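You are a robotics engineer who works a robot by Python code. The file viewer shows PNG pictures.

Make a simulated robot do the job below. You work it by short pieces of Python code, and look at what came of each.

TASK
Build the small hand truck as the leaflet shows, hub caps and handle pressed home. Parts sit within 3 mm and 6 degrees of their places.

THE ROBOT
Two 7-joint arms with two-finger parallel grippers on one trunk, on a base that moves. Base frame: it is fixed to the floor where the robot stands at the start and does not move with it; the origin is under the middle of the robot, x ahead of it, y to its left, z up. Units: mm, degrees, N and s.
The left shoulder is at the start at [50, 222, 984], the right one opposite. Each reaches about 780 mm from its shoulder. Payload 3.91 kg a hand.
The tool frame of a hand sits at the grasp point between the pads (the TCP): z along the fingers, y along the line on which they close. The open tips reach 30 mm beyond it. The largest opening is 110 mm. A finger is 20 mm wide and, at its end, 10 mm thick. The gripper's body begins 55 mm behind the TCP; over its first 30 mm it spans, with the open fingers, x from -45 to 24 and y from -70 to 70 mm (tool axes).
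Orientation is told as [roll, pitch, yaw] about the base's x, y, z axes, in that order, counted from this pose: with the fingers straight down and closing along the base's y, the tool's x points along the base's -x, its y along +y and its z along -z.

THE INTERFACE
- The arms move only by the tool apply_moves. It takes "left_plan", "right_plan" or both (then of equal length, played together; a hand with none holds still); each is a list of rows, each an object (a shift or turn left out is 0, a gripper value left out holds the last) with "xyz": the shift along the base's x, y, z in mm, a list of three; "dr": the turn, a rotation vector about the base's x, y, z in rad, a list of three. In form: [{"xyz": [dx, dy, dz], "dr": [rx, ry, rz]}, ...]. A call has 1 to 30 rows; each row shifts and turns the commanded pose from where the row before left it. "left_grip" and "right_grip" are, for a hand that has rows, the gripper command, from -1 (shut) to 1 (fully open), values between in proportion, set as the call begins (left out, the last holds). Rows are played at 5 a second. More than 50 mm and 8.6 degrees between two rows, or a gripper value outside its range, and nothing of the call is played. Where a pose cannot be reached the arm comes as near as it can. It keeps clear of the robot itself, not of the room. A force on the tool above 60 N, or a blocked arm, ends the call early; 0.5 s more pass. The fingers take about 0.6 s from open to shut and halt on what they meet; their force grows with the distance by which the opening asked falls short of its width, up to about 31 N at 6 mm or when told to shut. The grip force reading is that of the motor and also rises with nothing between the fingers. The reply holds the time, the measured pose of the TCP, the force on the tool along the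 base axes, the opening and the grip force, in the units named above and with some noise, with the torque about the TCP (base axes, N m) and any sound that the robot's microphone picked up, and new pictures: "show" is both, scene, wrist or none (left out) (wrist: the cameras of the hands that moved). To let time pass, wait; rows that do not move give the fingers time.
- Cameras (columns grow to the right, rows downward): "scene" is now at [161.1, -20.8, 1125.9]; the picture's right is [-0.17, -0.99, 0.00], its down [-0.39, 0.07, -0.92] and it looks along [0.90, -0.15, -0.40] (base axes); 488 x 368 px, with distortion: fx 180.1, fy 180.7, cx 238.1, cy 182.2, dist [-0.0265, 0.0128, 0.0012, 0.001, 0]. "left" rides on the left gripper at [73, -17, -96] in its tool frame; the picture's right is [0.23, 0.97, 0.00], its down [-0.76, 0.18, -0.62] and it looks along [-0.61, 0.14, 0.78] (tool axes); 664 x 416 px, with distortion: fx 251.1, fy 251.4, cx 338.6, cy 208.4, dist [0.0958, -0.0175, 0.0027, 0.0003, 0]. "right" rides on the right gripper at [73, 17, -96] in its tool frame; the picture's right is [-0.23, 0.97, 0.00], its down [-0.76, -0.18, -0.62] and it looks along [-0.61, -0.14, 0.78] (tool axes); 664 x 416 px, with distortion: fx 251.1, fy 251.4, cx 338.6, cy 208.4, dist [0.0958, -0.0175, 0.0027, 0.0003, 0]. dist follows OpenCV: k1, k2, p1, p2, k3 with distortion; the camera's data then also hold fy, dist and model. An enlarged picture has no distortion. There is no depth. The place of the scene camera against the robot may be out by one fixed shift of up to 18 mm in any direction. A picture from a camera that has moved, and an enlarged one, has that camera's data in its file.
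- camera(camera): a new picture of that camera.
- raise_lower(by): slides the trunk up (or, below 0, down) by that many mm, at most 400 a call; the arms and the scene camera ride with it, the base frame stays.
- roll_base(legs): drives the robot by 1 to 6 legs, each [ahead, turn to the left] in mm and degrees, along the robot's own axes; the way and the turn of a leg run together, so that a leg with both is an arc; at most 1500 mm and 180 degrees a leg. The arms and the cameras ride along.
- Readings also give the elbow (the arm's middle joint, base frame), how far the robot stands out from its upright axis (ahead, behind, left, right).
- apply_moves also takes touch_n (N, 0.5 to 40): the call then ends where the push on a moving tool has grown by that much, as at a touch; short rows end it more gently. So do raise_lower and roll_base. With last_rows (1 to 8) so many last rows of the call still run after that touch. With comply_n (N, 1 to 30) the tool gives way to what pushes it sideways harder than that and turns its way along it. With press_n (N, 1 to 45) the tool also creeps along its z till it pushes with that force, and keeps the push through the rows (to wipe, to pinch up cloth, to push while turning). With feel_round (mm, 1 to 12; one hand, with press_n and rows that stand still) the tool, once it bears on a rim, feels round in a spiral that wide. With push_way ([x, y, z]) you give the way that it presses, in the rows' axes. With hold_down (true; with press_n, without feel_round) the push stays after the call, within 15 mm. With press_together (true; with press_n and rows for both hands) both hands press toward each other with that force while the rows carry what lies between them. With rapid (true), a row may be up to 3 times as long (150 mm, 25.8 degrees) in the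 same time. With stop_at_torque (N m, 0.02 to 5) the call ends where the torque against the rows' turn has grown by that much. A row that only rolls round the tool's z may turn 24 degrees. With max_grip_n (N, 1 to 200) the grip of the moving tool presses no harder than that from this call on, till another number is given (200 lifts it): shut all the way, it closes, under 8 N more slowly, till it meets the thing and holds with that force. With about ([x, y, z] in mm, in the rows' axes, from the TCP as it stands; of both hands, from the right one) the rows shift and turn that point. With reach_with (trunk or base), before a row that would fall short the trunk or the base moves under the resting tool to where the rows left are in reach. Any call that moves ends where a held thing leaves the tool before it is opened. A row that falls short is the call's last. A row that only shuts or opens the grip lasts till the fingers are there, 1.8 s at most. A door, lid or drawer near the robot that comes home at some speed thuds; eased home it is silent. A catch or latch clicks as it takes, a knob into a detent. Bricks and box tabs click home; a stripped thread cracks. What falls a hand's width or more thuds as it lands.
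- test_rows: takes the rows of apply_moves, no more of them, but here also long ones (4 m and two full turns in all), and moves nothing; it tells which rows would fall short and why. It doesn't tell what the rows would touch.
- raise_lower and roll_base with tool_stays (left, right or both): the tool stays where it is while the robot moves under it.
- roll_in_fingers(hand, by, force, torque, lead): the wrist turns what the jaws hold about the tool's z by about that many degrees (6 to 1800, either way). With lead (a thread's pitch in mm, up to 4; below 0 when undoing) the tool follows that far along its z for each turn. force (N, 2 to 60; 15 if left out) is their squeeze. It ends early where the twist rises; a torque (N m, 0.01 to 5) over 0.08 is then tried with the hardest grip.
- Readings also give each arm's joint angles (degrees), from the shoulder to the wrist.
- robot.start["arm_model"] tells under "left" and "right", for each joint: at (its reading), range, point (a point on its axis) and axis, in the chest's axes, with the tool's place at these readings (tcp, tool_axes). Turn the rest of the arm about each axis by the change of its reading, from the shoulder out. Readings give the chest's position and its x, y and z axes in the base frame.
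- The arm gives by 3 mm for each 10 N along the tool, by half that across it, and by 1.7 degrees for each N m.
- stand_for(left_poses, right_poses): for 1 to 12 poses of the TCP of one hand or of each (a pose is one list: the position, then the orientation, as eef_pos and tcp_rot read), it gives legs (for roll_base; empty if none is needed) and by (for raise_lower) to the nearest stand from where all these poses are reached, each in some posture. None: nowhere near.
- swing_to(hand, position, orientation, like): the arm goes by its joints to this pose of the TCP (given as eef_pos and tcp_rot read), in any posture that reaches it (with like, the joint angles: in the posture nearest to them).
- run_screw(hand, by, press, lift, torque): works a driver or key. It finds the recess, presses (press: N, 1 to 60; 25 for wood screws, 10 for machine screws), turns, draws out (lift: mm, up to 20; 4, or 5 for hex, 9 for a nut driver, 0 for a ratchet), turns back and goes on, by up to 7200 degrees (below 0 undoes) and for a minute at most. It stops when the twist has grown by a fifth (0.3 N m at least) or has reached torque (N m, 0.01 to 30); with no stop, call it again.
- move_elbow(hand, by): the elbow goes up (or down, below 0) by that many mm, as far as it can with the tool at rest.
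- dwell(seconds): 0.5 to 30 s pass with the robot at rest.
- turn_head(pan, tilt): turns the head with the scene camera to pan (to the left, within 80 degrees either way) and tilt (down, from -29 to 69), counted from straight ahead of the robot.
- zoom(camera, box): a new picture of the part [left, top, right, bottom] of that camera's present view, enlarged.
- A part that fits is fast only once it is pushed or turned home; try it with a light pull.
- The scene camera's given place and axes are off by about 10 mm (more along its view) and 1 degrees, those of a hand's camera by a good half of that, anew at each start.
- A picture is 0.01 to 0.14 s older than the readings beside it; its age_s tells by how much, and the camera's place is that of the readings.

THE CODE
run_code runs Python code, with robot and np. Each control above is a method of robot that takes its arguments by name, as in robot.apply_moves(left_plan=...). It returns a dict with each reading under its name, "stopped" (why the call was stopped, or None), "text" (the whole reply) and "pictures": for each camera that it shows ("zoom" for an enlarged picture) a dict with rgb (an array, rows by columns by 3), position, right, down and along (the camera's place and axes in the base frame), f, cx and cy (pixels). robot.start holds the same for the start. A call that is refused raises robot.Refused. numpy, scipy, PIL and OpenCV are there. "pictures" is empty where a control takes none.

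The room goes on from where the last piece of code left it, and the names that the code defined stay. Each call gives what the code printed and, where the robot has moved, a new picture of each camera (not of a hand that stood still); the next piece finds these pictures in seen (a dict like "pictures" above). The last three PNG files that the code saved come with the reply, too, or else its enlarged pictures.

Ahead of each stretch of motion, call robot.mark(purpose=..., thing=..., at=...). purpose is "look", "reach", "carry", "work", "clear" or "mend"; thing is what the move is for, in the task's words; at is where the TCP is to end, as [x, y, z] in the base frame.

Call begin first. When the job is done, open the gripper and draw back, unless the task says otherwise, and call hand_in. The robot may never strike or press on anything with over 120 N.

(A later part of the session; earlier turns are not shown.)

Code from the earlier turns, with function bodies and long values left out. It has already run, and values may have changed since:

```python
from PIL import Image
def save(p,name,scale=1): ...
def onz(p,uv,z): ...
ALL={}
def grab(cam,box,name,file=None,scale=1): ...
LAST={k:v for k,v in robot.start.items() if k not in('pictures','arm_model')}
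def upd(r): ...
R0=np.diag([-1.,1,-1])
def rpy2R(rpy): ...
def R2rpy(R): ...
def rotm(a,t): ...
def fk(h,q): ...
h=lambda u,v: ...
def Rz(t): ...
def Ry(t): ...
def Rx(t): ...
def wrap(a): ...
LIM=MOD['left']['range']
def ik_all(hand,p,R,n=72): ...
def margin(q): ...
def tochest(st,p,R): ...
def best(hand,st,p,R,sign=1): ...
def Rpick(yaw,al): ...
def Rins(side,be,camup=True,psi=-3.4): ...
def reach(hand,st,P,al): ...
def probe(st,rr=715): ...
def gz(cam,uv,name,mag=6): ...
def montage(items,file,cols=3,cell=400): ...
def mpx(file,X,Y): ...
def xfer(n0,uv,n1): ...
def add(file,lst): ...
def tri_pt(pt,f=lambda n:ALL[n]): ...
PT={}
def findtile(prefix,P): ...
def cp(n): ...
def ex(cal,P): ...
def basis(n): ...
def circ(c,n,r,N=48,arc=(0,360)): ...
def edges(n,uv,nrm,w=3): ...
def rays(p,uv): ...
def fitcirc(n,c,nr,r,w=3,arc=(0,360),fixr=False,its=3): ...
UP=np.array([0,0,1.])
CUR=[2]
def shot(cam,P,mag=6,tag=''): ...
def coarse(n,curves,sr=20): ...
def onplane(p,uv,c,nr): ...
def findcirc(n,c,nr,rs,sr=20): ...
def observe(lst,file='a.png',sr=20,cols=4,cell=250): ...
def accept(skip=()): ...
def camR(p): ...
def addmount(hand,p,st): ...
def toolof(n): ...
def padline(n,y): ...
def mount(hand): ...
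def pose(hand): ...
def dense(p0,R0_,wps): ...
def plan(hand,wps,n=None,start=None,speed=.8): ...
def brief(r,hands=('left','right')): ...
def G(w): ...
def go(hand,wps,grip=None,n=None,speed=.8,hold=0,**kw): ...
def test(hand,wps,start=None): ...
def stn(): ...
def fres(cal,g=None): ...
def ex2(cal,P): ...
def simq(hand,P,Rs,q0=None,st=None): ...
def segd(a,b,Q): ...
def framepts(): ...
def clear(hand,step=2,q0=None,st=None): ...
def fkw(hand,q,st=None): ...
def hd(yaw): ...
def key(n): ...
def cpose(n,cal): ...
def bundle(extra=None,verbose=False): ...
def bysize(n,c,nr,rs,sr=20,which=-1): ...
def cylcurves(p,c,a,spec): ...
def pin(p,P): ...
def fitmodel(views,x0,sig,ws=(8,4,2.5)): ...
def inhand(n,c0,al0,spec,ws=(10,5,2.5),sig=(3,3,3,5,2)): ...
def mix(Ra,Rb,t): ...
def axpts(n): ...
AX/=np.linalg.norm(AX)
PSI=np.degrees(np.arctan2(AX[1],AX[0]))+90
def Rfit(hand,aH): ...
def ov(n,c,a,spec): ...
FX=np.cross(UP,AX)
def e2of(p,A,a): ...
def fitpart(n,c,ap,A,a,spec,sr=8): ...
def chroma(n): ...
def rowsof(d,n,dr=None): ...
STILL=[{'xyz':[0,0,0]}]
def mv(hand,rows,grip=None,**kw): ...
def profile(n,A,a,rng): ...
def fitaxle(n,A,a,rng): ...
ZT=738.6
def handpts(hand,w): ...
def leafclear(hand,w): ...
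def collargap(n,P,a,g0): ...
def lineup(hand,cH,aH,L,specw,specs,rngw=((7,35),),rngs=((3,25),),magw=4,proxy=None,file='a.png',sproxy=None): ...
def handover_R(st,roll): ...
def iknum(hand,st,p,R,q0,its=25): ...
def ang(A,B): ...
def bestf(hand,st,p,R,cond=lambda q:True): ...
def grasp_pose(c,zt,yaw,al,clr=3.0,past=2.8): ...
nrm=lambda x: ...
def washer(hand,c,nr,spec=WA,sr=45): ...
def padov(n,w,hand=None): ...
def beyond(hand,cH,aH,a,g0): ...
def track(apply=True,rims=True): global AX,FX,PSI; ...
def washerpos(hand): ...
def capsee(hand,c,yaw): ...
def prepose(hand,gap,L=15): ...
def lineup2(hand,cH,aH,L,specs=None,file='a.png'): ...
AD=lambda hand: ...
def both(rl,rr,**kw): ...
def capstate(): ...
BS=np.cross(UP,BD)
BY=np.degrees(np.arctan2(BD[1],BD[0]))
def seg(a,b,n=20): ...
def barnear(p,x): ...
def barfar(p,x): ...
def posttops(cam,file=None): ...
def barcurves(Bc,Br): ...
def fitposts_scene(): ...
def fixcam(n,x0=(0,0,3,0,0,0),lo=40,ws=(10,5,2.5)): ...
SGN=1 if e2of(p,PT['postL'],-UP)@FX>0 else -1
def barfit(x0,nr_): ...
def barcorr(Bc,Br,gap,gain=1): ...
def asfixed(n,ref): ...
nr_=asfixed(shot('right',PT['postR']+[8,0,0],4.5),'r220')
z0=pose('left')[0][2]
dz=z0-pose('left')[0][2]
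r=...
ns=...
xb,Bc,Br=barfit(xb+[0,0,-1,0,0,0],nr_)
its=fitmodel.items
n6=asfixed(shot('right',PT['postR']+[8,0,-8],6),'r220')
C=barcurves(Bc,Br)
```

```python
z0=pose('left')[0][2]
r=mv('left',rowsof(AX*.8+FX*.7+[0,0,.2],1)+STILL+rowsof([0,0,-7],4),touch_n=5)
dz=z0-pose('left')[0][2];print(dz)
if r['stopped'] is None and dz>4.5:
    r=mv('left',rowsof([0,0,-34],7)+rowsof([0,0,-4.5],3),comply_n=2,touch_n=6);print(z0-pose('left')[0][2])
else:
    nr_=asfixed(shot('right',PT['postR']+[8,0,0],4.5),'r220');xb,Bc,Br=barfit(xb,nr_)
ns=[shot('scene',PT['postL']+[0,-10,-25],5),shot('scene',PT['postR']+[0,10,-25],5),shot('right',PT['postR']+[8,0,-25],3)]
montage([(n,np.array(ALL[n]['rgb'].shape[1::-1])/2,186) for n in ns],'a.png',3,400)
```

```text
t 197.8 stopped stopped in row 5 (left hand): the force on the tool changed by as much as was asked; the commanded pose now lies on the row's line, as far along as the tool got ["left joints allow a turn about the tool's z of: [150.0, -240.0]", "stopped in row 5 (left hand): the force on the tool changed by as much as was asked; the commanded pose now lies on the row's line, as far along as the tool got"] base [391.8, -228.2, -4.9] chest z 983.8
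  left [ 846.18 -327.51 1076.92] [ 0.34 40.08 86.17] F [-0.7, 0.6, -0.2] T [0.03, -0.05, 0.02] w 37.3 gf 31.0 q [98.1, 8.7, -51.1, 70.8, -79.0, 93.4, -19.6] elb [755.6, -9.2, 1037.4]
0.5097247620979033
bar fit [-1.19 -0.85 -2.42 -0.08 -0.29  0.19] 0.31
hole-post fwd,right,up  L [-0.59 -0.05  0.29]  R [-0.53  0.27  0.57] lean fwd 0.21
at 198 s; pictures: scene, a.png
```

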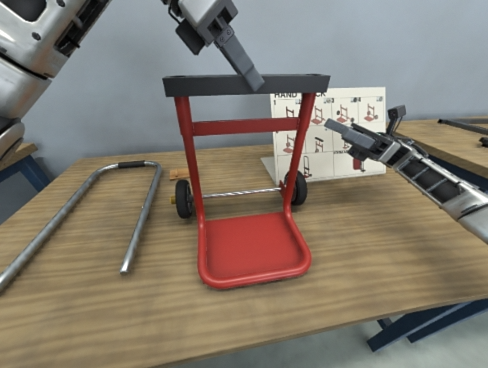

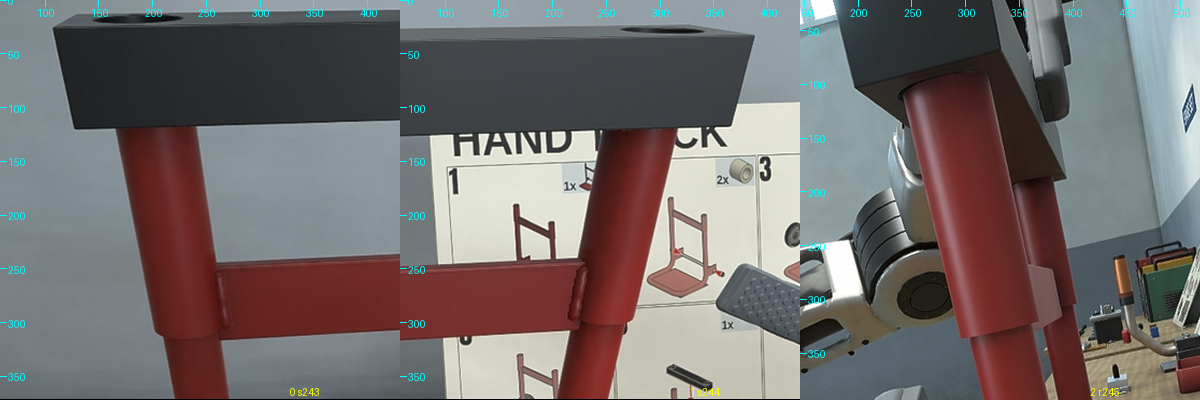

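```python
r=mv('left',rowsof(FX*.8+[0,0,.6],1)+STILL)
nr_=asfixed(shot('right',PT['postR']+[8,0,0],4.5),'r220');xb,Bc,Br=barfit(xb,nr_)
n6=asfixed(shot('right',PT['postR']+[8,0,-8],6),'r220');C=barcurves(Bc,Br)
print('posts in right cam',fitpart(n6,PT['postR'],-UP,PT['postR'],-UP,[('s',3,30,11.7,(1,-1))],4)[0][0],fitpart(n6,PT['postL'],-UP,PT['postL'],-UP,[('s',5,25,11.7,(SGN,))],3)[0][0],SGN)
montage([(n6,pin(cp(n6),PT['postR'][None])[0],120,pin(cp(n6),C['holeR'])[::2]),(n6,pin(cp(n6),PT['postL'][None])[0],70,pin(cp(n6),C['holeL'])[::2])],'a.png',2,560)
```

```text
t 198.2 stopped None ["left joints allow a turn about the tool's z of: [150.0, -240.0]"] base [391.7, -228.2, -4.9] chest z 983.8
  left [ 847.71 -327.97 1076.19] [ 0.63 40.05 86.26] F [-1.6, 0.3, -2.1] T [0.02, 0.09, 0.03] w 37.3 gf 31.0 q [98.2, 8.5, -51.2, 70.2, -79.0, 93.5, -19.9] elb [753.5, -7.6, 1039.7]
bar fit [-1.39 -0.88 -2.28 -0.01 -0.5   0.31] 0.28
hole-post fwd,right,up  L [ 0.6   0.32 -0.09]  R [ 0.74  0.64 -0.25] lean fwd 0.23
posts in right cam -0.030555049673762887 -0.07847572322223663 -1
at 198 s; pictures: scene, a.png
```

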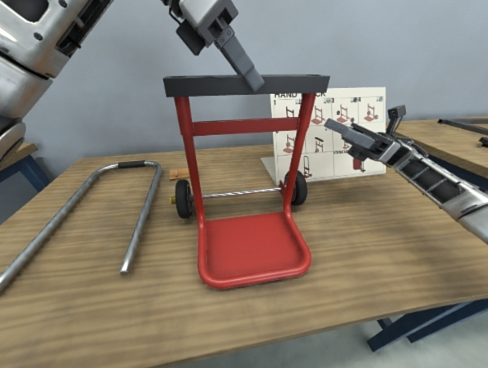

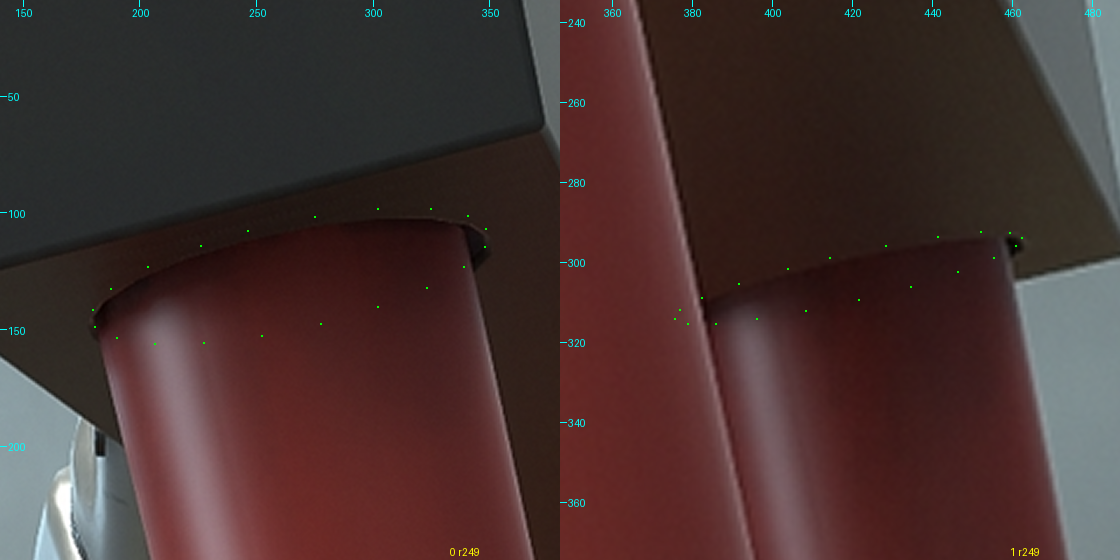

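```python
z0=pose('left')[0][2]
r=mv('left',rowsof(-FX*.5-AX*.35+[0,0,-4],2),touch_n=5)
dz=z0-pose('left')[0][2];print(dz)
if r['stopped'] is None:
    r=mv('left',rowsof([0,0,-36.5],7)+rowsof([0,0,-4.5],3),comply_n=2,touch_n=6);print(z0-pose('left')[0][2])
ns=[shot('scene',PT['postL']+[0,-10,-25],5),shot('scene',PT['postR']+[0,10,-25],5),shot('right',PT['postR']+[8,0,-25],3)]
montage([(n,np.array(ALL[n]['rgb'].shape[1::-1])/2,186) for n in ns],'a.png',3,400)
```

```text
t 199.0 stopped None ["left joints allow a turn about the tool's z of: [150.0, -240.0]"] base [391.7, -228.2, -4.9] chest z 983.9
  left [ 848.34 -327.76 1074.09] [ 0.61 40.08 86.32] F [-2.0, 0.9, 0.4] T [0.09, 0.06, 0.12] w 37.3 gf 31.3 q [97.8, 8.7, -51.3, 70.7, -79.1, 93.2, -19.9] elb [754.4, -9.3, 1036.6]
2.100334116962131
t 201.4 stopped None ["left joints allow a turn about the tool's z of: [150.0, -190.0]"] base [391.7, -228.2, -4.9] chest z 983.9
  left [ 847.77 -326.56 1033.46] [ 0.45 40.22 86.14] F [-3.2, 0.9, 0.7] T [-0.24, 0.08, -0.02] w 37.3 gf 30.8 q [92.2, 11.3, -53.0, 77.2, -81.0, 89.7, -19.4] elb [760.6, 1.7, 1007.6]
42.722821943280906
at 201 s; pictures: scene, left, a.png
```

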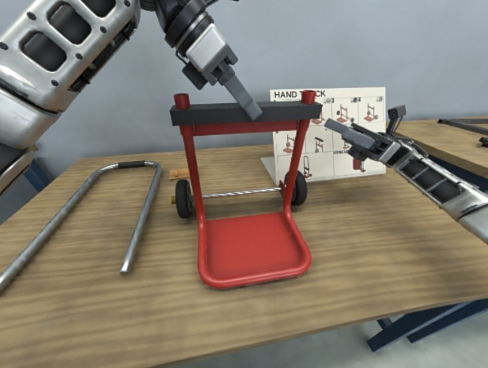

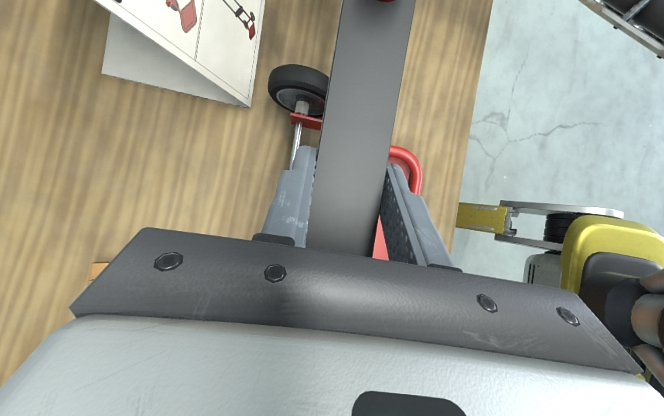

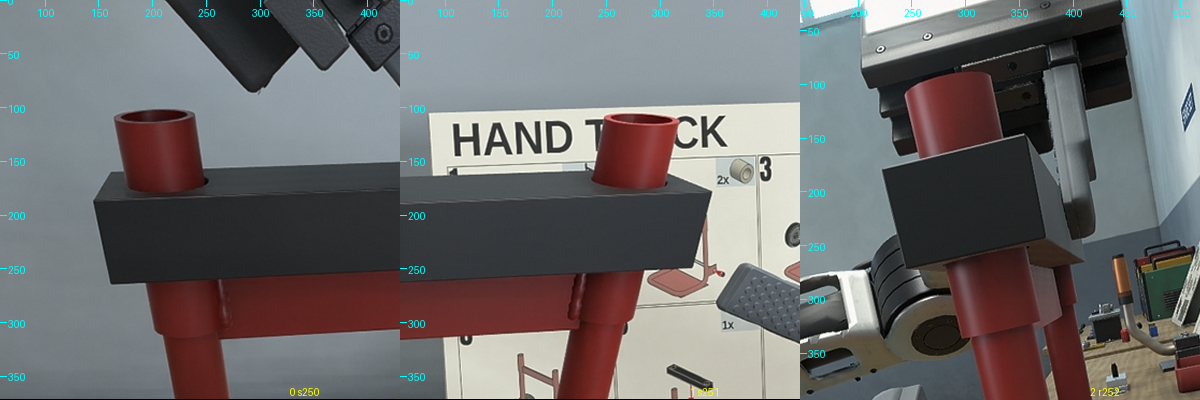

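```python
grab('scene',None,'s5');p=cp('s5')
tipR=onz(p,(124,270),ZT+9.5);gr=onz(p,(132,164.5),ZT+12);print(tipR,gr)
na=shot('scene',tipR+[20,0,0],5);nb=shot('scene',gr+[-20,0,0],5);print(na,nb)
def hcurves(O,Rh,L,Rb=40):
    "O: middle between the tips, Rh columns: up (tips->grip), side (to the left leg), normal"
    u,v=Rh[:,0],Rh[:,1];return dict(tipL=O+v*110,tipR=O-v*110,top=O+u*L,u=u,v=v)
O0=tipR+BS*110
def hm(x):
    Rh=Rz(x[3])@Ry(-np.degrees(2.5/440));return hcurves(np.array(x[:3]),Rh,x[4])
def f_tip(p,x): H=hm(x);return cylcurves(p,H['tipR'],H['u'],[('s',8,110,x[5],(1,-1)),('c',0,x[6],(0,360))])
def f_top(p,x): H=hm(x);return cylcurves(p,H['top'],H['v'],[('s',-x[8]+3,x[8]-3,x[7],(1,-1)),('c',x[8],x[7]-.5,(-70,70))])+cylcurves(p,H['tipR'],H['u'],[('s',250,380,x[5],(1,-1))])+cylcurves(p,H['tipL'],H['u'],[('s',300,380,x[5],(1,-1))])
x0=list(O0)+[BY,440,9.3,7.5,12,45]
montage([(na,(244,186),150,pin(cp(na),np.vstack(f_tip(cp(na),x0)))),(nb,(244,186),240,pin(cp(nb),np.vstack(f_top(cp(nb),x0))))],'a.png',2,700)
```

```text
[762.02 -65.29 748.1 ] [1201.56   13.77  750.6 ]
s253 s254
at 201 s; pictures: a.png
```

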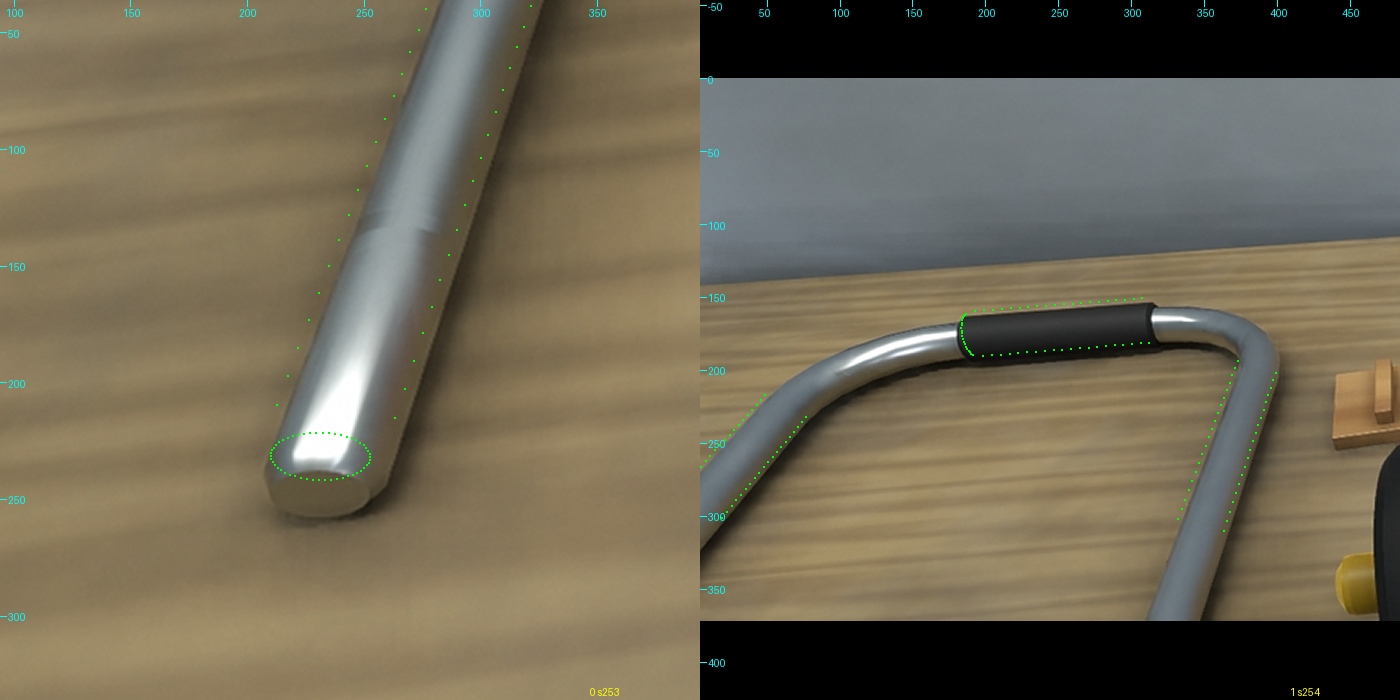

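```python
n_,uv=mpx('a.png',320,494);tipR=onz(cp(n_),uv,ZT+9.3);x0=list(tipR+BS*110)+[BY,440,9.3,7.5,12,45]
x,e=fitmodel([(na,f_tip),(nb,f_top)],x0,[5,5,.1,1,15,.5,1,1,5],ws=(6,4,2));print(x,e);montage(fitmodel.items,'a.png',2,600)
HX=x;H0=hm(x);print(H0)
n_,uv=na,(265,130);print('mark at',(onplane(cp(na),uv,H0['tipR']+[0,0,9.3],UP)-H0['tipR'])@H0['u'])
st=stn();HY=x[3];PM=(PT['postL']+PT['postR'])/2
def Rgrip(sg,ga,de): return Rz(HY)@Ry(-ga)@Rx(-de)@Rz(sg*90)@R0    # de>0: wrist toward +y
for hdg in(-45,-58):
  for ga in(8,14):
    for sg in(1,-1):
        Rg=Rgrip(sg,ga,0);s_=(st[0],st[1],hdg,st[3]);Ri=Rz(PSI-HY)@rotm(H0['v'],-90)@Rg;top=PM+[0,0,x[4]+12]
        print(hdg,ga,sg,bestf('left',s_,H0['top']-Rg[:,2]*24,Rg),'|',bestf('left',s_,top-Ri[:,2]*24,Ri),'|',bestf('left',(st[0],st[1],-5,st[3]+180),top-Ri[:,2]*24,Ri))
```

```text
[762.47  42.81 747.92  -3.88 437.92   9.4    7.42  13.81  45.33] 0.10281890794055654
{'tipL': array([769.92, 152.56, 747.92]), 'tipR': array([755.02, -66.94, 747.92]), 'top': array([1199.37,   13.16,  750.41]), 'u': array([ 1.  , -0.07,  0.01]), 'v': array([0.07, 1.  , 0.  ])}
mark at 46.653908854306046
-45 8 1 None | [128.82  -9.02  -9.63  60.76 137.21  98.36 -87.15] | [ 143.41    2.27  -86.42   84.28 -134.58   87.63   -8.3 ]
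-45 8 -1 None | [128.82  -9.02  -9.63  60.76 137.21  98.36  92.85] | [ 133.64    0.66  -74.88   84.28 -145.71   94.18  163.87]
-45 14 1 [ 83.37  71.79 -85.98  29.12 -88.6   73.09 -91.72] | [123.93  -7.19 -12.26  68.71 138.48  95.39 -88.08] | [ 142.01    2.9   -87.97   88.01 -141.93   88.07   -4.78]
-45 14 -1 [ 83.37  71.79 -85.98  29.12 -88.6   73.09  88.28] | [123.93  -7.19 -12.26  68.71 138.48  95.39  91.92] | [ 131.85    1.52  -76.61   88.01 -152.74   93.79  166.33]
-58 8 1 None | [ 128.42   -6.24   -3.9    68.37  122.89   97.05 -100.25] | [ 143.41    2.27  -86.42   84.28 -134.58   87.63   -8.3 ]
-58 8 -1 None | [128.42  -6.24  -3.9   68.37 122.89  97.05  79.75] | [ 133.64    0.66  -74.88   84.28 -145.71   94.18  163.87]
-58 14 1 [ 15.95  96.63 -44.67  37.58 -61.74  64.37 -94.97] | [ 123.77   -4.9    -5.54   75.85  125.16   93.39 -101.96] | [ 142.01    2.9   -87.97   88.01 -141.93   88.07   -4.78]
-58 14 -1 [ 15.95  96.63 -44.67  37.58 -61.74  64.37  85.03] | [123.77  -4.9   -5.54  75.85 125.16  93.39  78.04] | [ 131.85    1.52  -76.61   88.01 -152.74   93.79  166.33]
at 201 s; pictures: a.png
```

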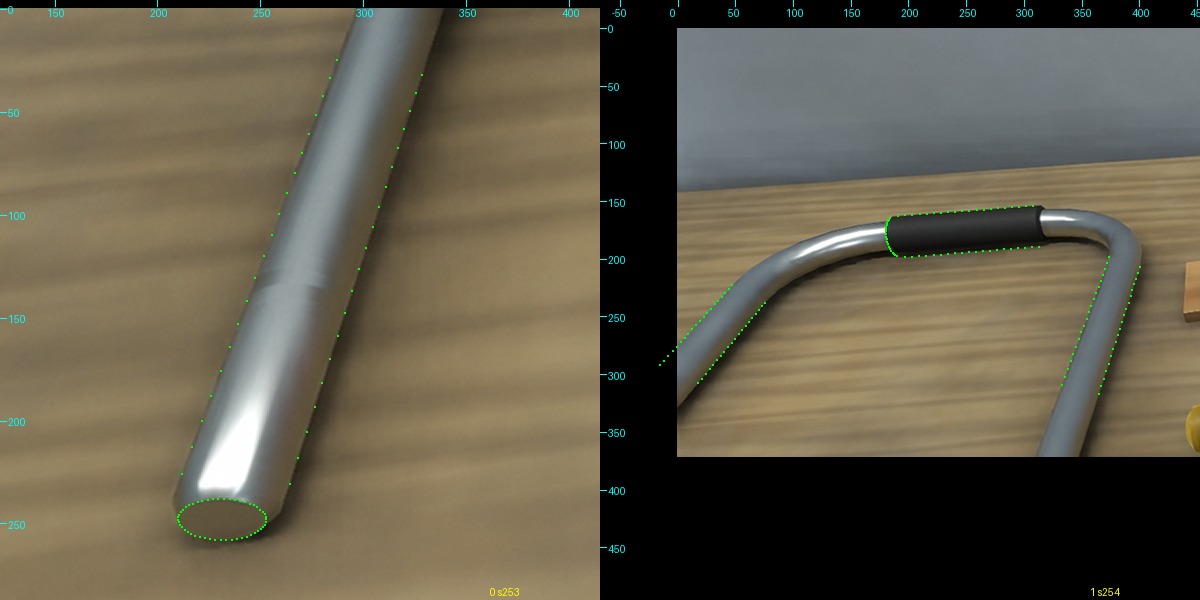

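```python
def hm(x):
    Rh=Rz(x[3])@Ry(-np.degrees(4.4/435));return hcurves(np.array(x[:3]),Rh,x[4])
x,e=fitmodel([(na,f_tip),(nb,f_top)],HX+[0,0,0,0,-3,0,0,0,0],[5,5,.1,1,15,.5,1,1,5],ws=(4,2));print(x,e);HX=x;H0=hm(x);HY=x[3];HL=x[4];print(H0['top'])
GA=13;Rg=Rgrip(1,GA,0);cG=np.array([1.3,0,23.6]);pg=H0['top']-Rg@cG
tL,RL_=pose('left');P1=np.array([985,-45,900.])
w1=[(tL-RL_[:,2]*30+[0,0,50],RL_),([890,-160,1100],mix(RL_,Rg,.25)),(P1,Rg)]
test('left',w1);clear('left',2);q_=simq('left',plan.P,plan.R)[-1][0]
def simstand(q_,P,R,s0,s1):
    for f in np.linspace(0,1,12): o=simq('left',[P],[R],q_,tuple(np.array(s0)*(1-f)+np.array(s1)*f))[0];q_=o[0]
    return q_
sT=(st[0],st[1],-53,st[3]);q_=simstand(q_,P1,Rg,st,sT)
print('reach');plan('left',[(pg-Rg[:,2]*50,Rg),(pg,Rg)],start=(P1,Rg));clear('left',4,q_,sT);q_=simq('left',plan.P,plan.R,q_,sT)[-1][0]
def standup(top0,R0_,cG_,v,u):
    W=[];O=top0-u*HL;uh=u*[1,1,0]
    for th,slide,lift in((10,0,0),(25,8,0),(45,55,2),(65,130,12),(80,185,28),(89.4,215,50)):
        Q=rotm(v,-th);R_=Q@R0_;W.append((O+uh*slide+[0,0,lift]+Q@u*HL-R_@cG_,R_))
    return W
w2=standup(H0['top'],Rg,cG,H0['v'],H0['u']);print('stand up');plan('left',w2,start=(pg,Rg));clear('left',3,q_,sT);q_=simq('left',plan.P,plan.R,q_,sT)[-1][0]
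P2,R2=w2[-1];q_=simstand(q_,P2,R2,sT,st);sU=(st[0],st[1],st[2],st[3]+180)
print('carry');pi_=PM+[0,0,HL+15]-R2@cG
plan('left',[(pi_+[60,235,25],R2),(pi_+[3,40,22],R2),(pi_,R2),(pi_-[0,0,65],R2)],start=(P2+[0,0,180],R2));clear('left',2,q_,sU)
```

```text
[763.65  43.5  746.54  -4.03 435.82   9.41   7.47  13.79  45.14] 0.11485320904065721
[1198.37   12.87  750.94]
15 every row is in reach
0 [ 848. -327. 1033.] [ 92.  12. -53.  78. -81.  90. -19.] elb [ 758.    6. 1007.] up/fore/wr 250 121 71 hand 7 e 0.0
2 [ 848. -319. 1087.] [ 99.   9. -51.  70. -78.  94. -20.] elb [ 754.   -5. 1043.] up/fore/wr 243 160 113 hand 59 e 0.0
4 [ 859. -259. 1105.] [102.  15. -49.  69. -76. 102. -24.] elb [ 748.   25. 1057.] up/fore/wr 272 203 128 hand 51 e 0.0
6 [ 879. -189. 1102.] [102.  22. -49.  68. -76. 108. -30.] elb [ 741.   61. 1056.] up/fore/wr 308 242 152 hand 40 e 0.0
8 [ 907. -127. 1085.] [104.  27. -53.  65. -82. 114. -41.] elb [ 733.   83. 1060.] up/fore/wr 332 267 182 hand 81 e 0.0
10 [ 935.  -85. 1033.] [100.  31. -58.  69. -89. 112. -48.] elb [ 730.  105. 1040.] up/fore/wr 353 259 190 hand 108 e 0.0
12 [960. -59. 970.] [ 95.  35. -62.  73. -97. 107. -52.] elb [ 727.  120. 1014.] up/fore/wr 366 235 200 hand 92 e 0.0
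14 [981. -47. 912.] [  90.   36.  -67.   74. -104.  101.  -54.] elb [726. 124. 991.] up/fore/wr 369 213 208 hand 102 e 0.0
15 [985. -45. 900.] [  89.   36.  -68.   74. -105.  100.  -55.] elb [727. 123. 987.] up/fore/wr 368 209 208 hand 103 e 0.0
reach
0 [985. -45. 900.] [ 82. 122. -67. 110. -88.  94. -52.] elb [ 725.  133. 1012.] up/fore/wr 267 209 208 hand 103 e 0.0
4 [1105.   -4.  881.] [ 78. 106. -67.  75. -94.  90. -72.] elb [ 795.   89. 1005.] up/fore/wr 250 280 308 hand 216 e 0.0
8 [1192.   15.  787.] [ 72.  86. -73.  35. -90.  76. -92.] elb [860.   9. 977.] up/fore/wr 202 235 384 hand 299 e 0.0
9 [1193.   15.  774.] [ 70.  85. -74.  34. -88.  74. -93.] elb [862.   5. 974.] up/fore/wr 199 232 384 hand 300 e 0.0
stand up
0 [1193.   15.  774.] [ 70.  85. -74.  34. -88.  74. -93.] elb [862.   5. 974.] up/fore/wr 199 232 384 hand 300 e 0.0
3 [1178.   16.  864.] [ 74. 101. -68.  61. -95.  72. -80.] elb [ 815.   70. 1001.] up/fore/wr 240 285 348 hand 270 e 0.0
6 [1144.   18.  968.] [  78.  114.  -60.   82. -100.   71.  -72.] elb [ 763.  111. 1015.] up/fore/wr 260 295 312 hand 229 e 0.0
9 [1104.   21. 1070.] [  83.  122.  -51.   95. -105.   69.  -67.] elb [ 724.  133. 1015.] up/fore/wr 267 299 303 hand 203 e 0.0
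12 [1055.   24. 1155.] [  89.  128.  -45.  105. -110.   63.  -64.] elb [ 691.  147. 1002.] up/fore/wr 268 307 305 hand 199 e 0.0
15 [ 986.   29. 1210.] [  99.  135.  -43.  118. -117.   56.  -59.] elb [656. 156. 967.] up/fore/wr 268 312 306 hand 199 e 0.0
17 [ 955.   31. 1227.] [ 103.  137.  -41.  122. -118.   53.  -59.] elb [646. 156. 951.] up/fore/wr 268 317 310 hand 203 e 0.0
carry
0 [ 955.   31. 1407.] [  91.   61.  -49.  109. -150.   55.  -39.] elb [ 642.  224. 1180.] up/fore/wr 458 430 429 hand 339 e 0.0
2 [ 934.    1. 1449.] [  99.   54.  -49.  108. -148.   65.  -42.] elb [ 664.  202. 1206.] up/fore/wr 452 444 448 hand 364 e 0.0
4 [ 905.  -48. 1496.] [ 108.   44.  -50.  105. -148.   75.  -43.] elb [ 688.  162. 1247.] up/fore/wr 441 449 471 hand 395 e 0.0
6 [ 876. -113. 1513.] [ 114.   33.  -53.  103. -151.   85.  -39.] elb [ 704.  116. 1281.] up/fore/wr 426 433 471 hand 395 e 0.0
8 [ 851. -183. 1513.] [ 118.   22.  -56.  102. -155.   92.  -34.] elb [ 712.   63. 1307.] up/fore/wr 408 412 462 hand 389 e 0.0
10 [ 832. -254. 1511.] [ 122.   10.  -60.   95. -159.   97.  -30.] elb [ 710.    2. 1328.] up/fore/wr 389 392 463 hand 390 e 0.0
12 [ 823. -325. 1498.] [ 123.   -1.  -64.   86. -162.   97.  -26.] elb [ 702.  -59. 1335.] up/fore/wr 368 369 461 hand 382 e 0.0
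14 [ 822. -333. 1436.] [ 119.    0.  -70.   96. -164.  102.  -17.] elb [ 716.  -53. 1315.] up/fore/wr 351 348 405 hand 324 e 0.2
15 [ 822. -333. 1423.] [ 119.    1.  -72.   98. -164.  103.  -15.] elb [ 717.  -51. 1313.] up/fore/wr 350 344 393 hand 311 e 0.1
at 201 s; pictures: scene
```

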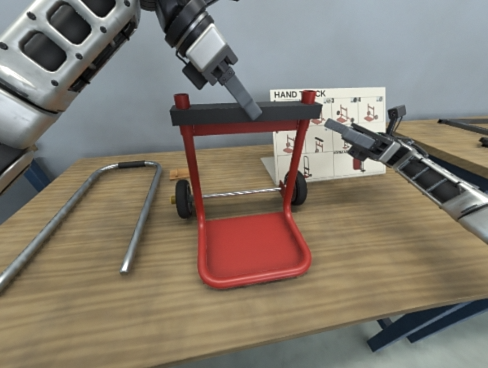

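```python
plan('left',w2,start=(pg,Rg));qS=simq('left',plan.P,plan.R,[70,85,-74,34,-88,74,-93],sT)[-1][0]
for bx,hdg,dz in((0,-5,240),(-55,-5,120),(-55,-5,180),(-55,-5,240),(-100,-5,200),(0,8,200)):
    s1=(st[0]+bx,st[1],hdg,st[3]);sU=s1[:3]+(st[3]+dz,);q_=simstand(qS,P2,R2,sT,s1)
    plan('left',[(pi_+[60,235,25],R2),(pi_+[3,40,22],R2),(pi_,R2),(pi_-[0,0,65],R2)],start=(P2+[0,0,dz],R2));o=simq('left',plan.P,plan.R,q_,sU)
    print(bx,hdg,dz,o[-4][0].round(),o[-1][0].round(),'best',bestf('left',sU,pi_,R2,lambda q:q[4]<0))
```

```text
0 -5 240 [ 119.    2.  -70.   97. -164.  102.  -18.] [ 118.    2.  -81.  105. -164.  106.   -5.] best [ 149.58    2.5  -101.32   97.1  -134.08   85.89   10.88]
-55 -5 120 [ 128.   -5.  -63.   64. -160.   82.  -33.] [ 120.   -1.  -68.   80. -164.   89.  -23.] best [ 141.9    -1.56  -87.83   65.32 -138.87   74.58  -16.87]
-55 -5 180 [ 121.   -1.  -66.   79. -164.   88.  -26.] [ 118.    3.  -77.   90. -164.   92.  -14.] best [ 139.49    2.15  -92.03   79.23 -142.23   79.44   -6.46]
-55 -5 240 [ 118.    3.  -74.   90. -164.   92.  -17.] [ 118.    4.  -86.   98. -164.   95.   -3.] best [ 146.07    1.8  -106.57   89.65 -137.57   78.03   10.47]
-100 -5 200 [ 119.    0.  -72.   75. -164.   81.  -22.] [ 118.    4.  -84.   86. -164.   85.   -9.] best [ 144.36   -0.36 -108.11   75.02 -136.21   68.07    3.15]
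0 8 200 [ 122.  -12.  -63.   81. -163.   90.  -22.] [ 119.  -10.  -74.   92. -164.   94.  -10.] best [ 145.75   -7.18  -90.06   81.58 -136.73   77.3     1.79]
at 201 s; pictures: none, as the robot has not moved
```

```python
import inspect
r=robot.camera(camera='scene');Image.fromarray(r['pictures']['scene']['rgb']).resize((976,736),Image.BICUBIC).save('sc.png')
r=robot.camera(camera='right');Image.fromarray(r['pictures']['right']['rgb']).save('ri.png')
r=robot.camera(camera='left');Image.fromarray(r['pictures']['left']['rgb']).save('le.png')
print(w1, P1)
print([k for k in ALL if 'leaf' in k.lower()])
```

```text
[(array([ 849.31, -307.24, 1106.37]), array([[-0.05, -1.  , -0.05],
       [-0.76,  0.07, -0.64],
       [ 0.65,  0.01, -0.76]])), ([890, -160, 1100], array([[-0.07, -1.  ,  0.02],
       [-0.86,  0.06, -0.51],
       [ 0.5 , -0.05, -0.86]])), (array([985., -45., 900.]), array([[-0.07, -0.97,  0.22],
       [-1.  ,  0.07, -0.02],
       [-0.  , -0.22, -0.97]]))] [985. -45. 900.]
['s2_leaf']
at 201 s; pictures: sc.png, ri.png, le.png
```

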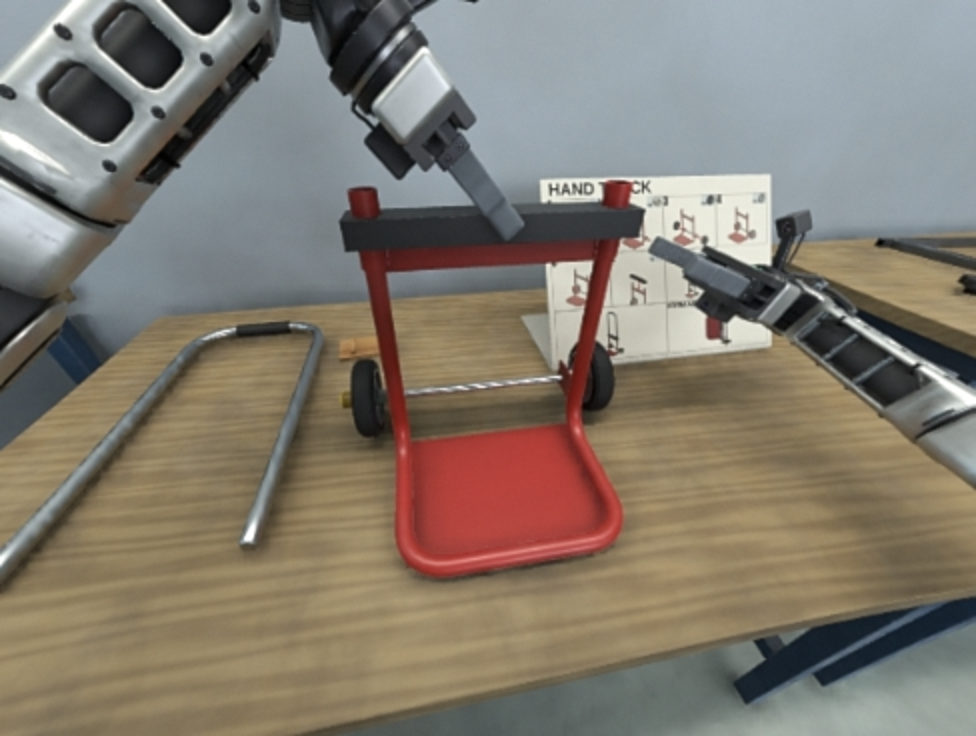

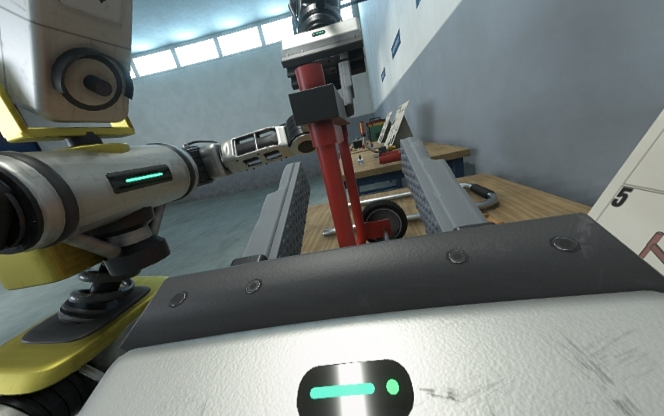

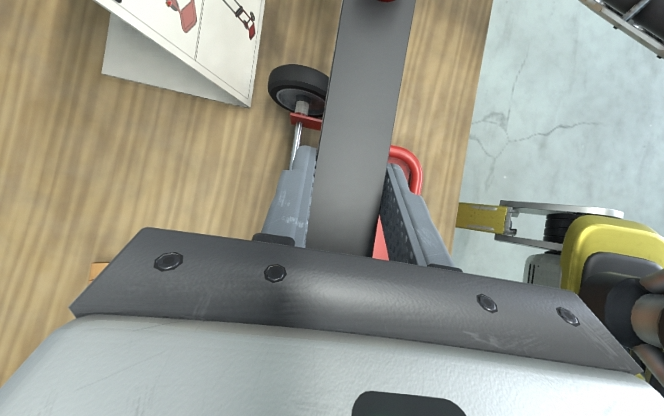

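```python
save(ALL['s2_leaf'],'leaf.png',2)
grab('scene',[270,145,390,190],'lf2');save(ALL['lf2'],'leaf2.png',2)
print(LAST['text'])
print(LIM)
```

```text
time: 201.4
left_eef_pos: [848.5, -327.9, 1034.3]
left_tcp_rot: [0.5, 40.1, 86.1]
left_force: [-3.2, 0.9, 0.7]
left_torque: [-0.24, 0.08, -0.02]
left_grip_width: 37.3
left_gripper_force: 30.8
left_joint angles: [92.2, 11.3, -53.0, 77.2, -81.0, 89.7, -19.4]
left_elbow: [760.6, 1.7, 1007.6]
right_eef_pos: [857.5, -567.8, 956.7]
right_tcp_rot: [179.9, 68.1, 85.6]
right_force: [-0.9, -0.1, 0.2]
right_torque: [-0.04, 0.03, 0.0]
right_grip_width: 56.1
right_gripper_force: 0.0
right_joint angles: [47.8, 50.6, -33.2, 63.5, -10.3, 90.1, -83.2]
right_elbow: [562.6, -691.8, 862.8]
left joints allow a turn about the tool's z of: [150.0, -190.0]
trunk travel left (down, up): [-226.0, 256.0]
robot x, y, heading: [391.7, -228.2, -4.9]
stands out: [549.0, 293.0, 337.0, 523.0]
chest position: [392.8, -230.6, 983.9]
chest axes: [[0.9962, -0.0868, 0.0004], [0.0868, 0.9962, 0.0], [-0.0004, 0.0001, 1.0]]
head pan, tilt: [-8.0, 36.1]
[[ -66.  170.]
 [ -23.  147.]
 [-147.  147.]
 [   2.  144.]
 [-164.  164.]
 [-115.  115.]
 [-172.  172.]]
at 201 s; pictures: leaf.png, leaf2.png
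```

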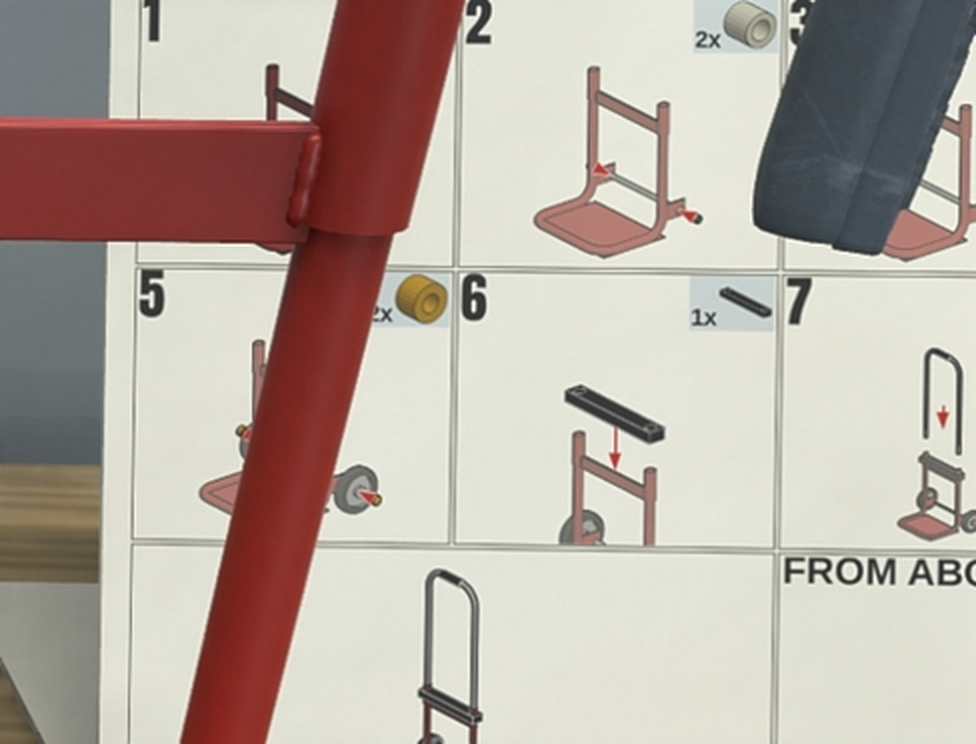

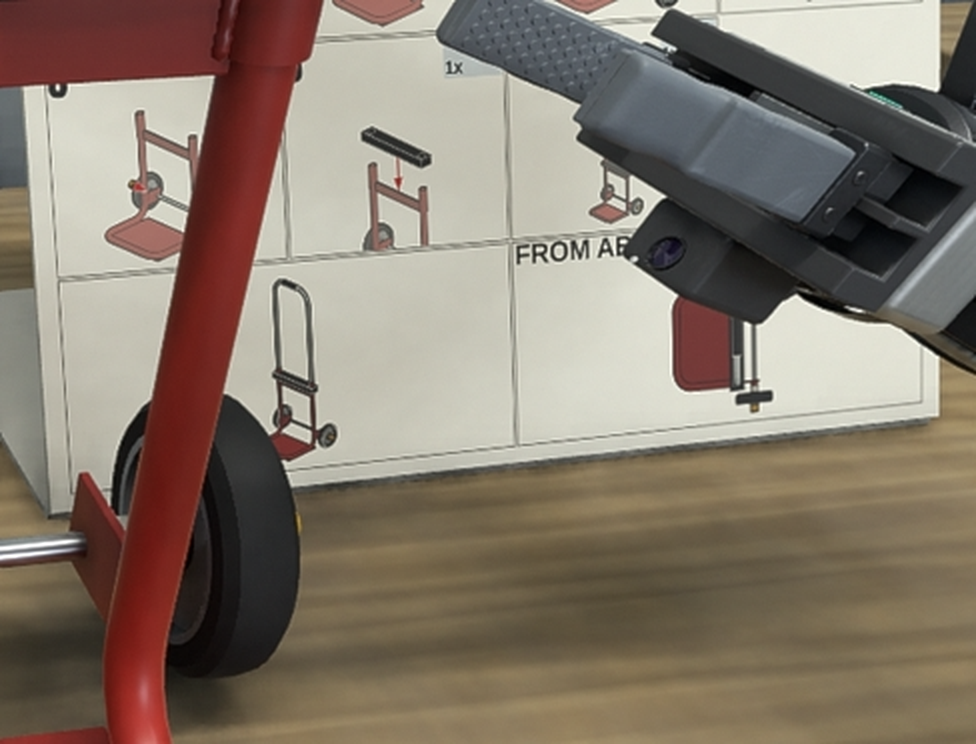

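```python
robot.mark(purpose='clear',thing='cross bar',at=[float(x) for x in P1])
rows=[{'xyz':[0,0,0]}]*2+plan('left',w1)
print(len(rows))
r=mv('left',rows,grip=52)
print(pose('left')[0]-P1)
```

```text
17
t 205.4 stopped None ["left joints allow a turn about the tool's z of: [110.0, -220.0]"] base [391.7, -228.2, -4.9] chest z 984.0
  left [987.22 -47.44 898.55] [-12.91   0.06  85.95] F [-0.3, 0.3, -1.0] T [0.01, 0.01, -0.02] w 52.7 gf 0.1 q [97.2, 36.5, -82.4, 72.5, -95.7, 92.9, -53.6] elb [721.0, 122.1, 1019.7]
[ 2.22 -2.44 -1.45]
at 205 s; pictures: scene, left
```

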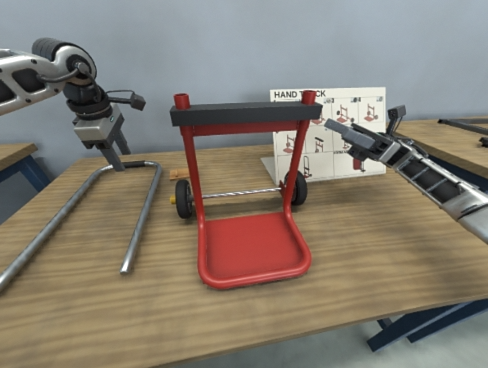

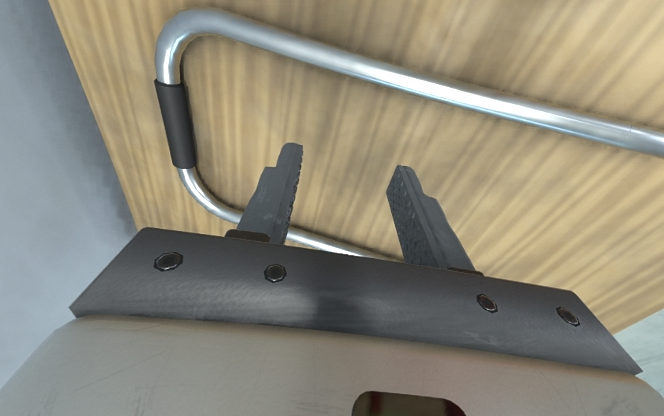

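```python
print({k:PT[k] for k in('postL','postR')})
track(apply=False)
items=[]
for k in('postL','postR'):
    n=shot('scene',PT[k]-[0,0,20]);spec=[('s',2,18,11.7,(1,-1)),('c',0,11.7,(-80,80)),('c',0,9.7,(-80,80))]
    x,e=fitpart(n,PT[k],-UP,PT[k],-UP,spec,6);print(k,n,x,e);items.append((n,pin(cp(n),(PT[k]-[0,0,25])[None])[0],150,ov(n,PT[k],-UP,spec)))
v=H0['v'];gs=[('s',-45,45,13.8,(1,-1)),('c',-45,13.8,(-70,70)),('c',45,13.8,(-70,70))]
NG=[]
for cam in('scene','left'):
    n=shot(cam,H0['top'],4);NG.append(n);items.append((n,pin(cp(n),H0['top'][None])[0],220,ov(n,H0['top'],v,gs)))
    print(cam,fitpart(n,H0['top'],v,H0['top'],v,gs,10))
montage(items,'m.png',2,450)
```

```text
{'postL': array([ 853.22, -226.14, 1042.59]), 'postR': array([ 837.56, -445.26, 1042.43])}
axle [0.1  0.   4.95] 6.7
axle [-0.03  0.    4.98] 6.9
postL [0.05 9.28] 0.15
postR [-0.02  9.4 ] 0.16
frame moved fwd,right,deg 0.05 -0.02 0.04 res [-0.01  0.07 -0.06  0.07]
postL s259 [-0.03 -0.  ] 0.11554512416714487
postR s260 [-0.06 -0.13] 0.25191200844439576
scene (array([ 0.18, -5.51]), 0.22901025896393173)
left (array([ 1.71, -0.23]), 0.39620621148833546)
at 205 s; pictures: t.png, m.png
```

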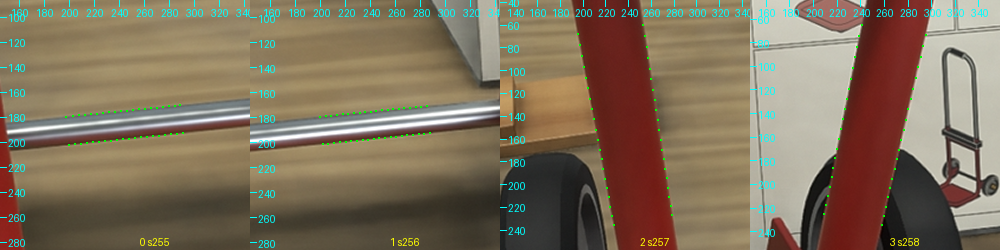

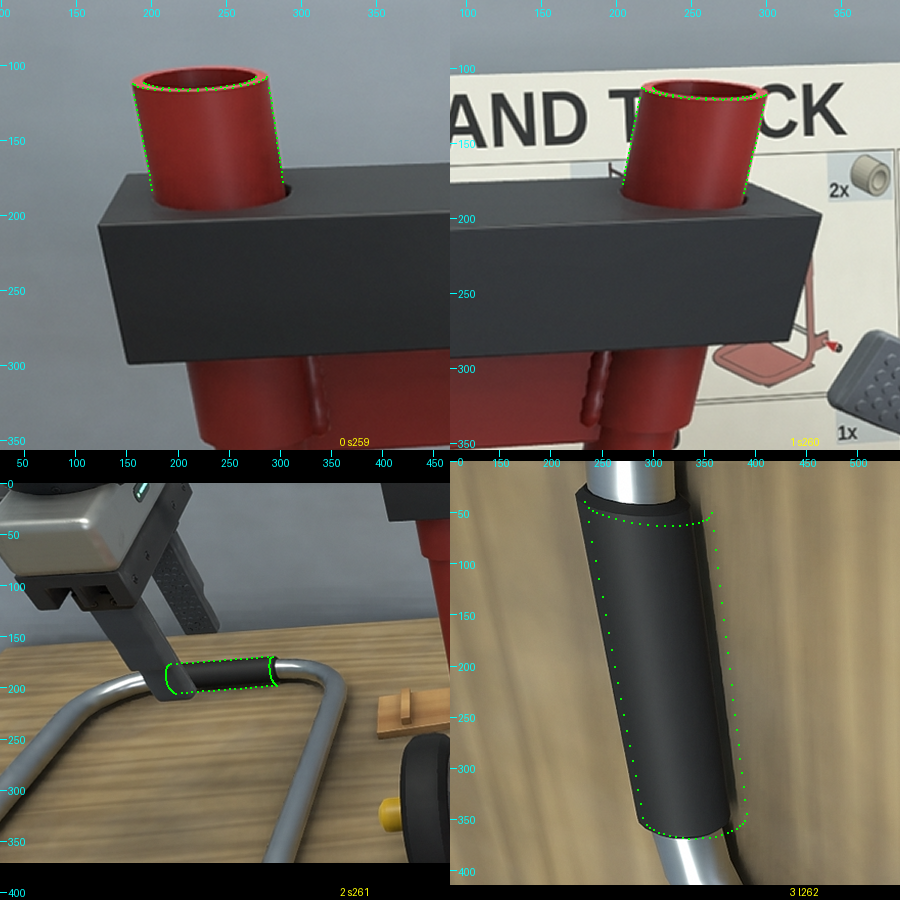

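```python
robot.mark(purpose='reach',thing='handle',at=[float(x) for x in pg])
r=upd(robot.roll_base(legs=[[0,-48]],tool_stays='left'));CUR[0]+=1 if isinstance(CUR[0],int) else 0
brief(r)
r=upd(robot.turn_head(pan=55,tilt=30))
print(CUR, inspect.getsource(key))
pre=pg-Rg[:,2]*55
test('left',[(pre+[-60,-12,22],Rg),(pre,Rg),(pg,Rg)])
```

```text
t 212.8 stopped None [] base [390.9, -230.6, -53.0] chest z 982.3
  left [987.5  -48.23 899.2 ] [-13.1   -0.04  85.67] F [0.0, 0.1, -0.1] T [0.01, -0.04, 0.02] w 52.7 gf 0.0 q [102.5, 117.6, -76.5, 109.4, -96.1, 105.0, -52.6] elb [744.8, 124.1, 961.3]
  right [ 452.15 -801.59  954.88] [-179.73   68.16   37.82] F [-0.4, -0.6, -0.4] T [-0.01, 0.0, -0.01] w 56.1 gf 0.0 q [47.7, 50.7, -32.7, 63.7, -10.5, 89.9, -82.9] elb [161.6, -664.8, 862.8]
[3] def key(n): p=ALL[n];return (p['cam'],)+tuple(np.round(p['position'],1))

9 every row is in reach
at 215 s; pictures: scene, right
```

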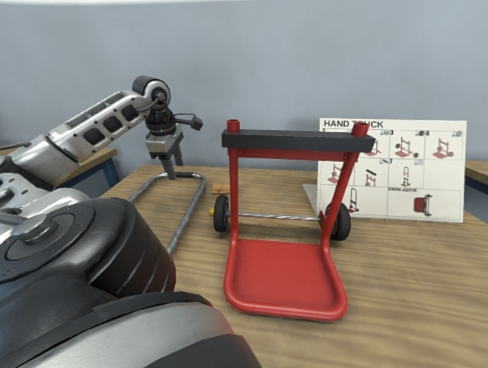

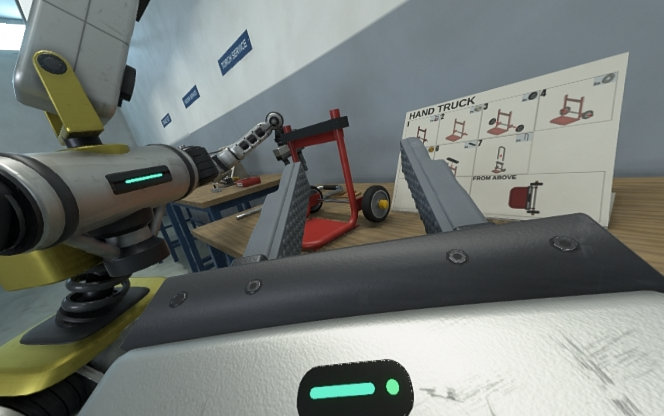

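```python
NG2=[shot('scene',H0['top'],6),shot('left',H0['top'],3)]
pre=pg-Rg[:,2]*45
r=go('left',[(pre+[-70,-16,26],Rg),(pre,Rg)],grip=38,hold=2)
NG3=[shot('scene',H0['top']+[0,0,15],6)];grab('left',None,'lg3');NG3.append('lg3')
items=[(n,pin(cp(n),H0['top'][None])[0],160,ov(n,H0['top'],v,gs)) for n in NG2+NG3]
montage(items,'m.png',2,500)
```

```text
t 216.7 stopped None ["left joints allow a turn about the tool's z of: [80.0, -260.0]"] base [390.8, -230.6, -53.0] chest z 982.2
  left [1185.24   16.    816.57] [-13.02  -0.1   85.78] F [0.2, 0.2, 0.5] T [-0.01, -0.04, 0.0] w 37.6 gf 0.2 q [91.5, 88.4, -85.5, 40.0, -94.7, 80.8, -89.8] elb [853.7, 21.2, 983.5]
  err [ 2.17  0.75 -1.22] [ 0.1  -0.03 -0.19]
at 217 s; pictures: scene, left, m.png
```

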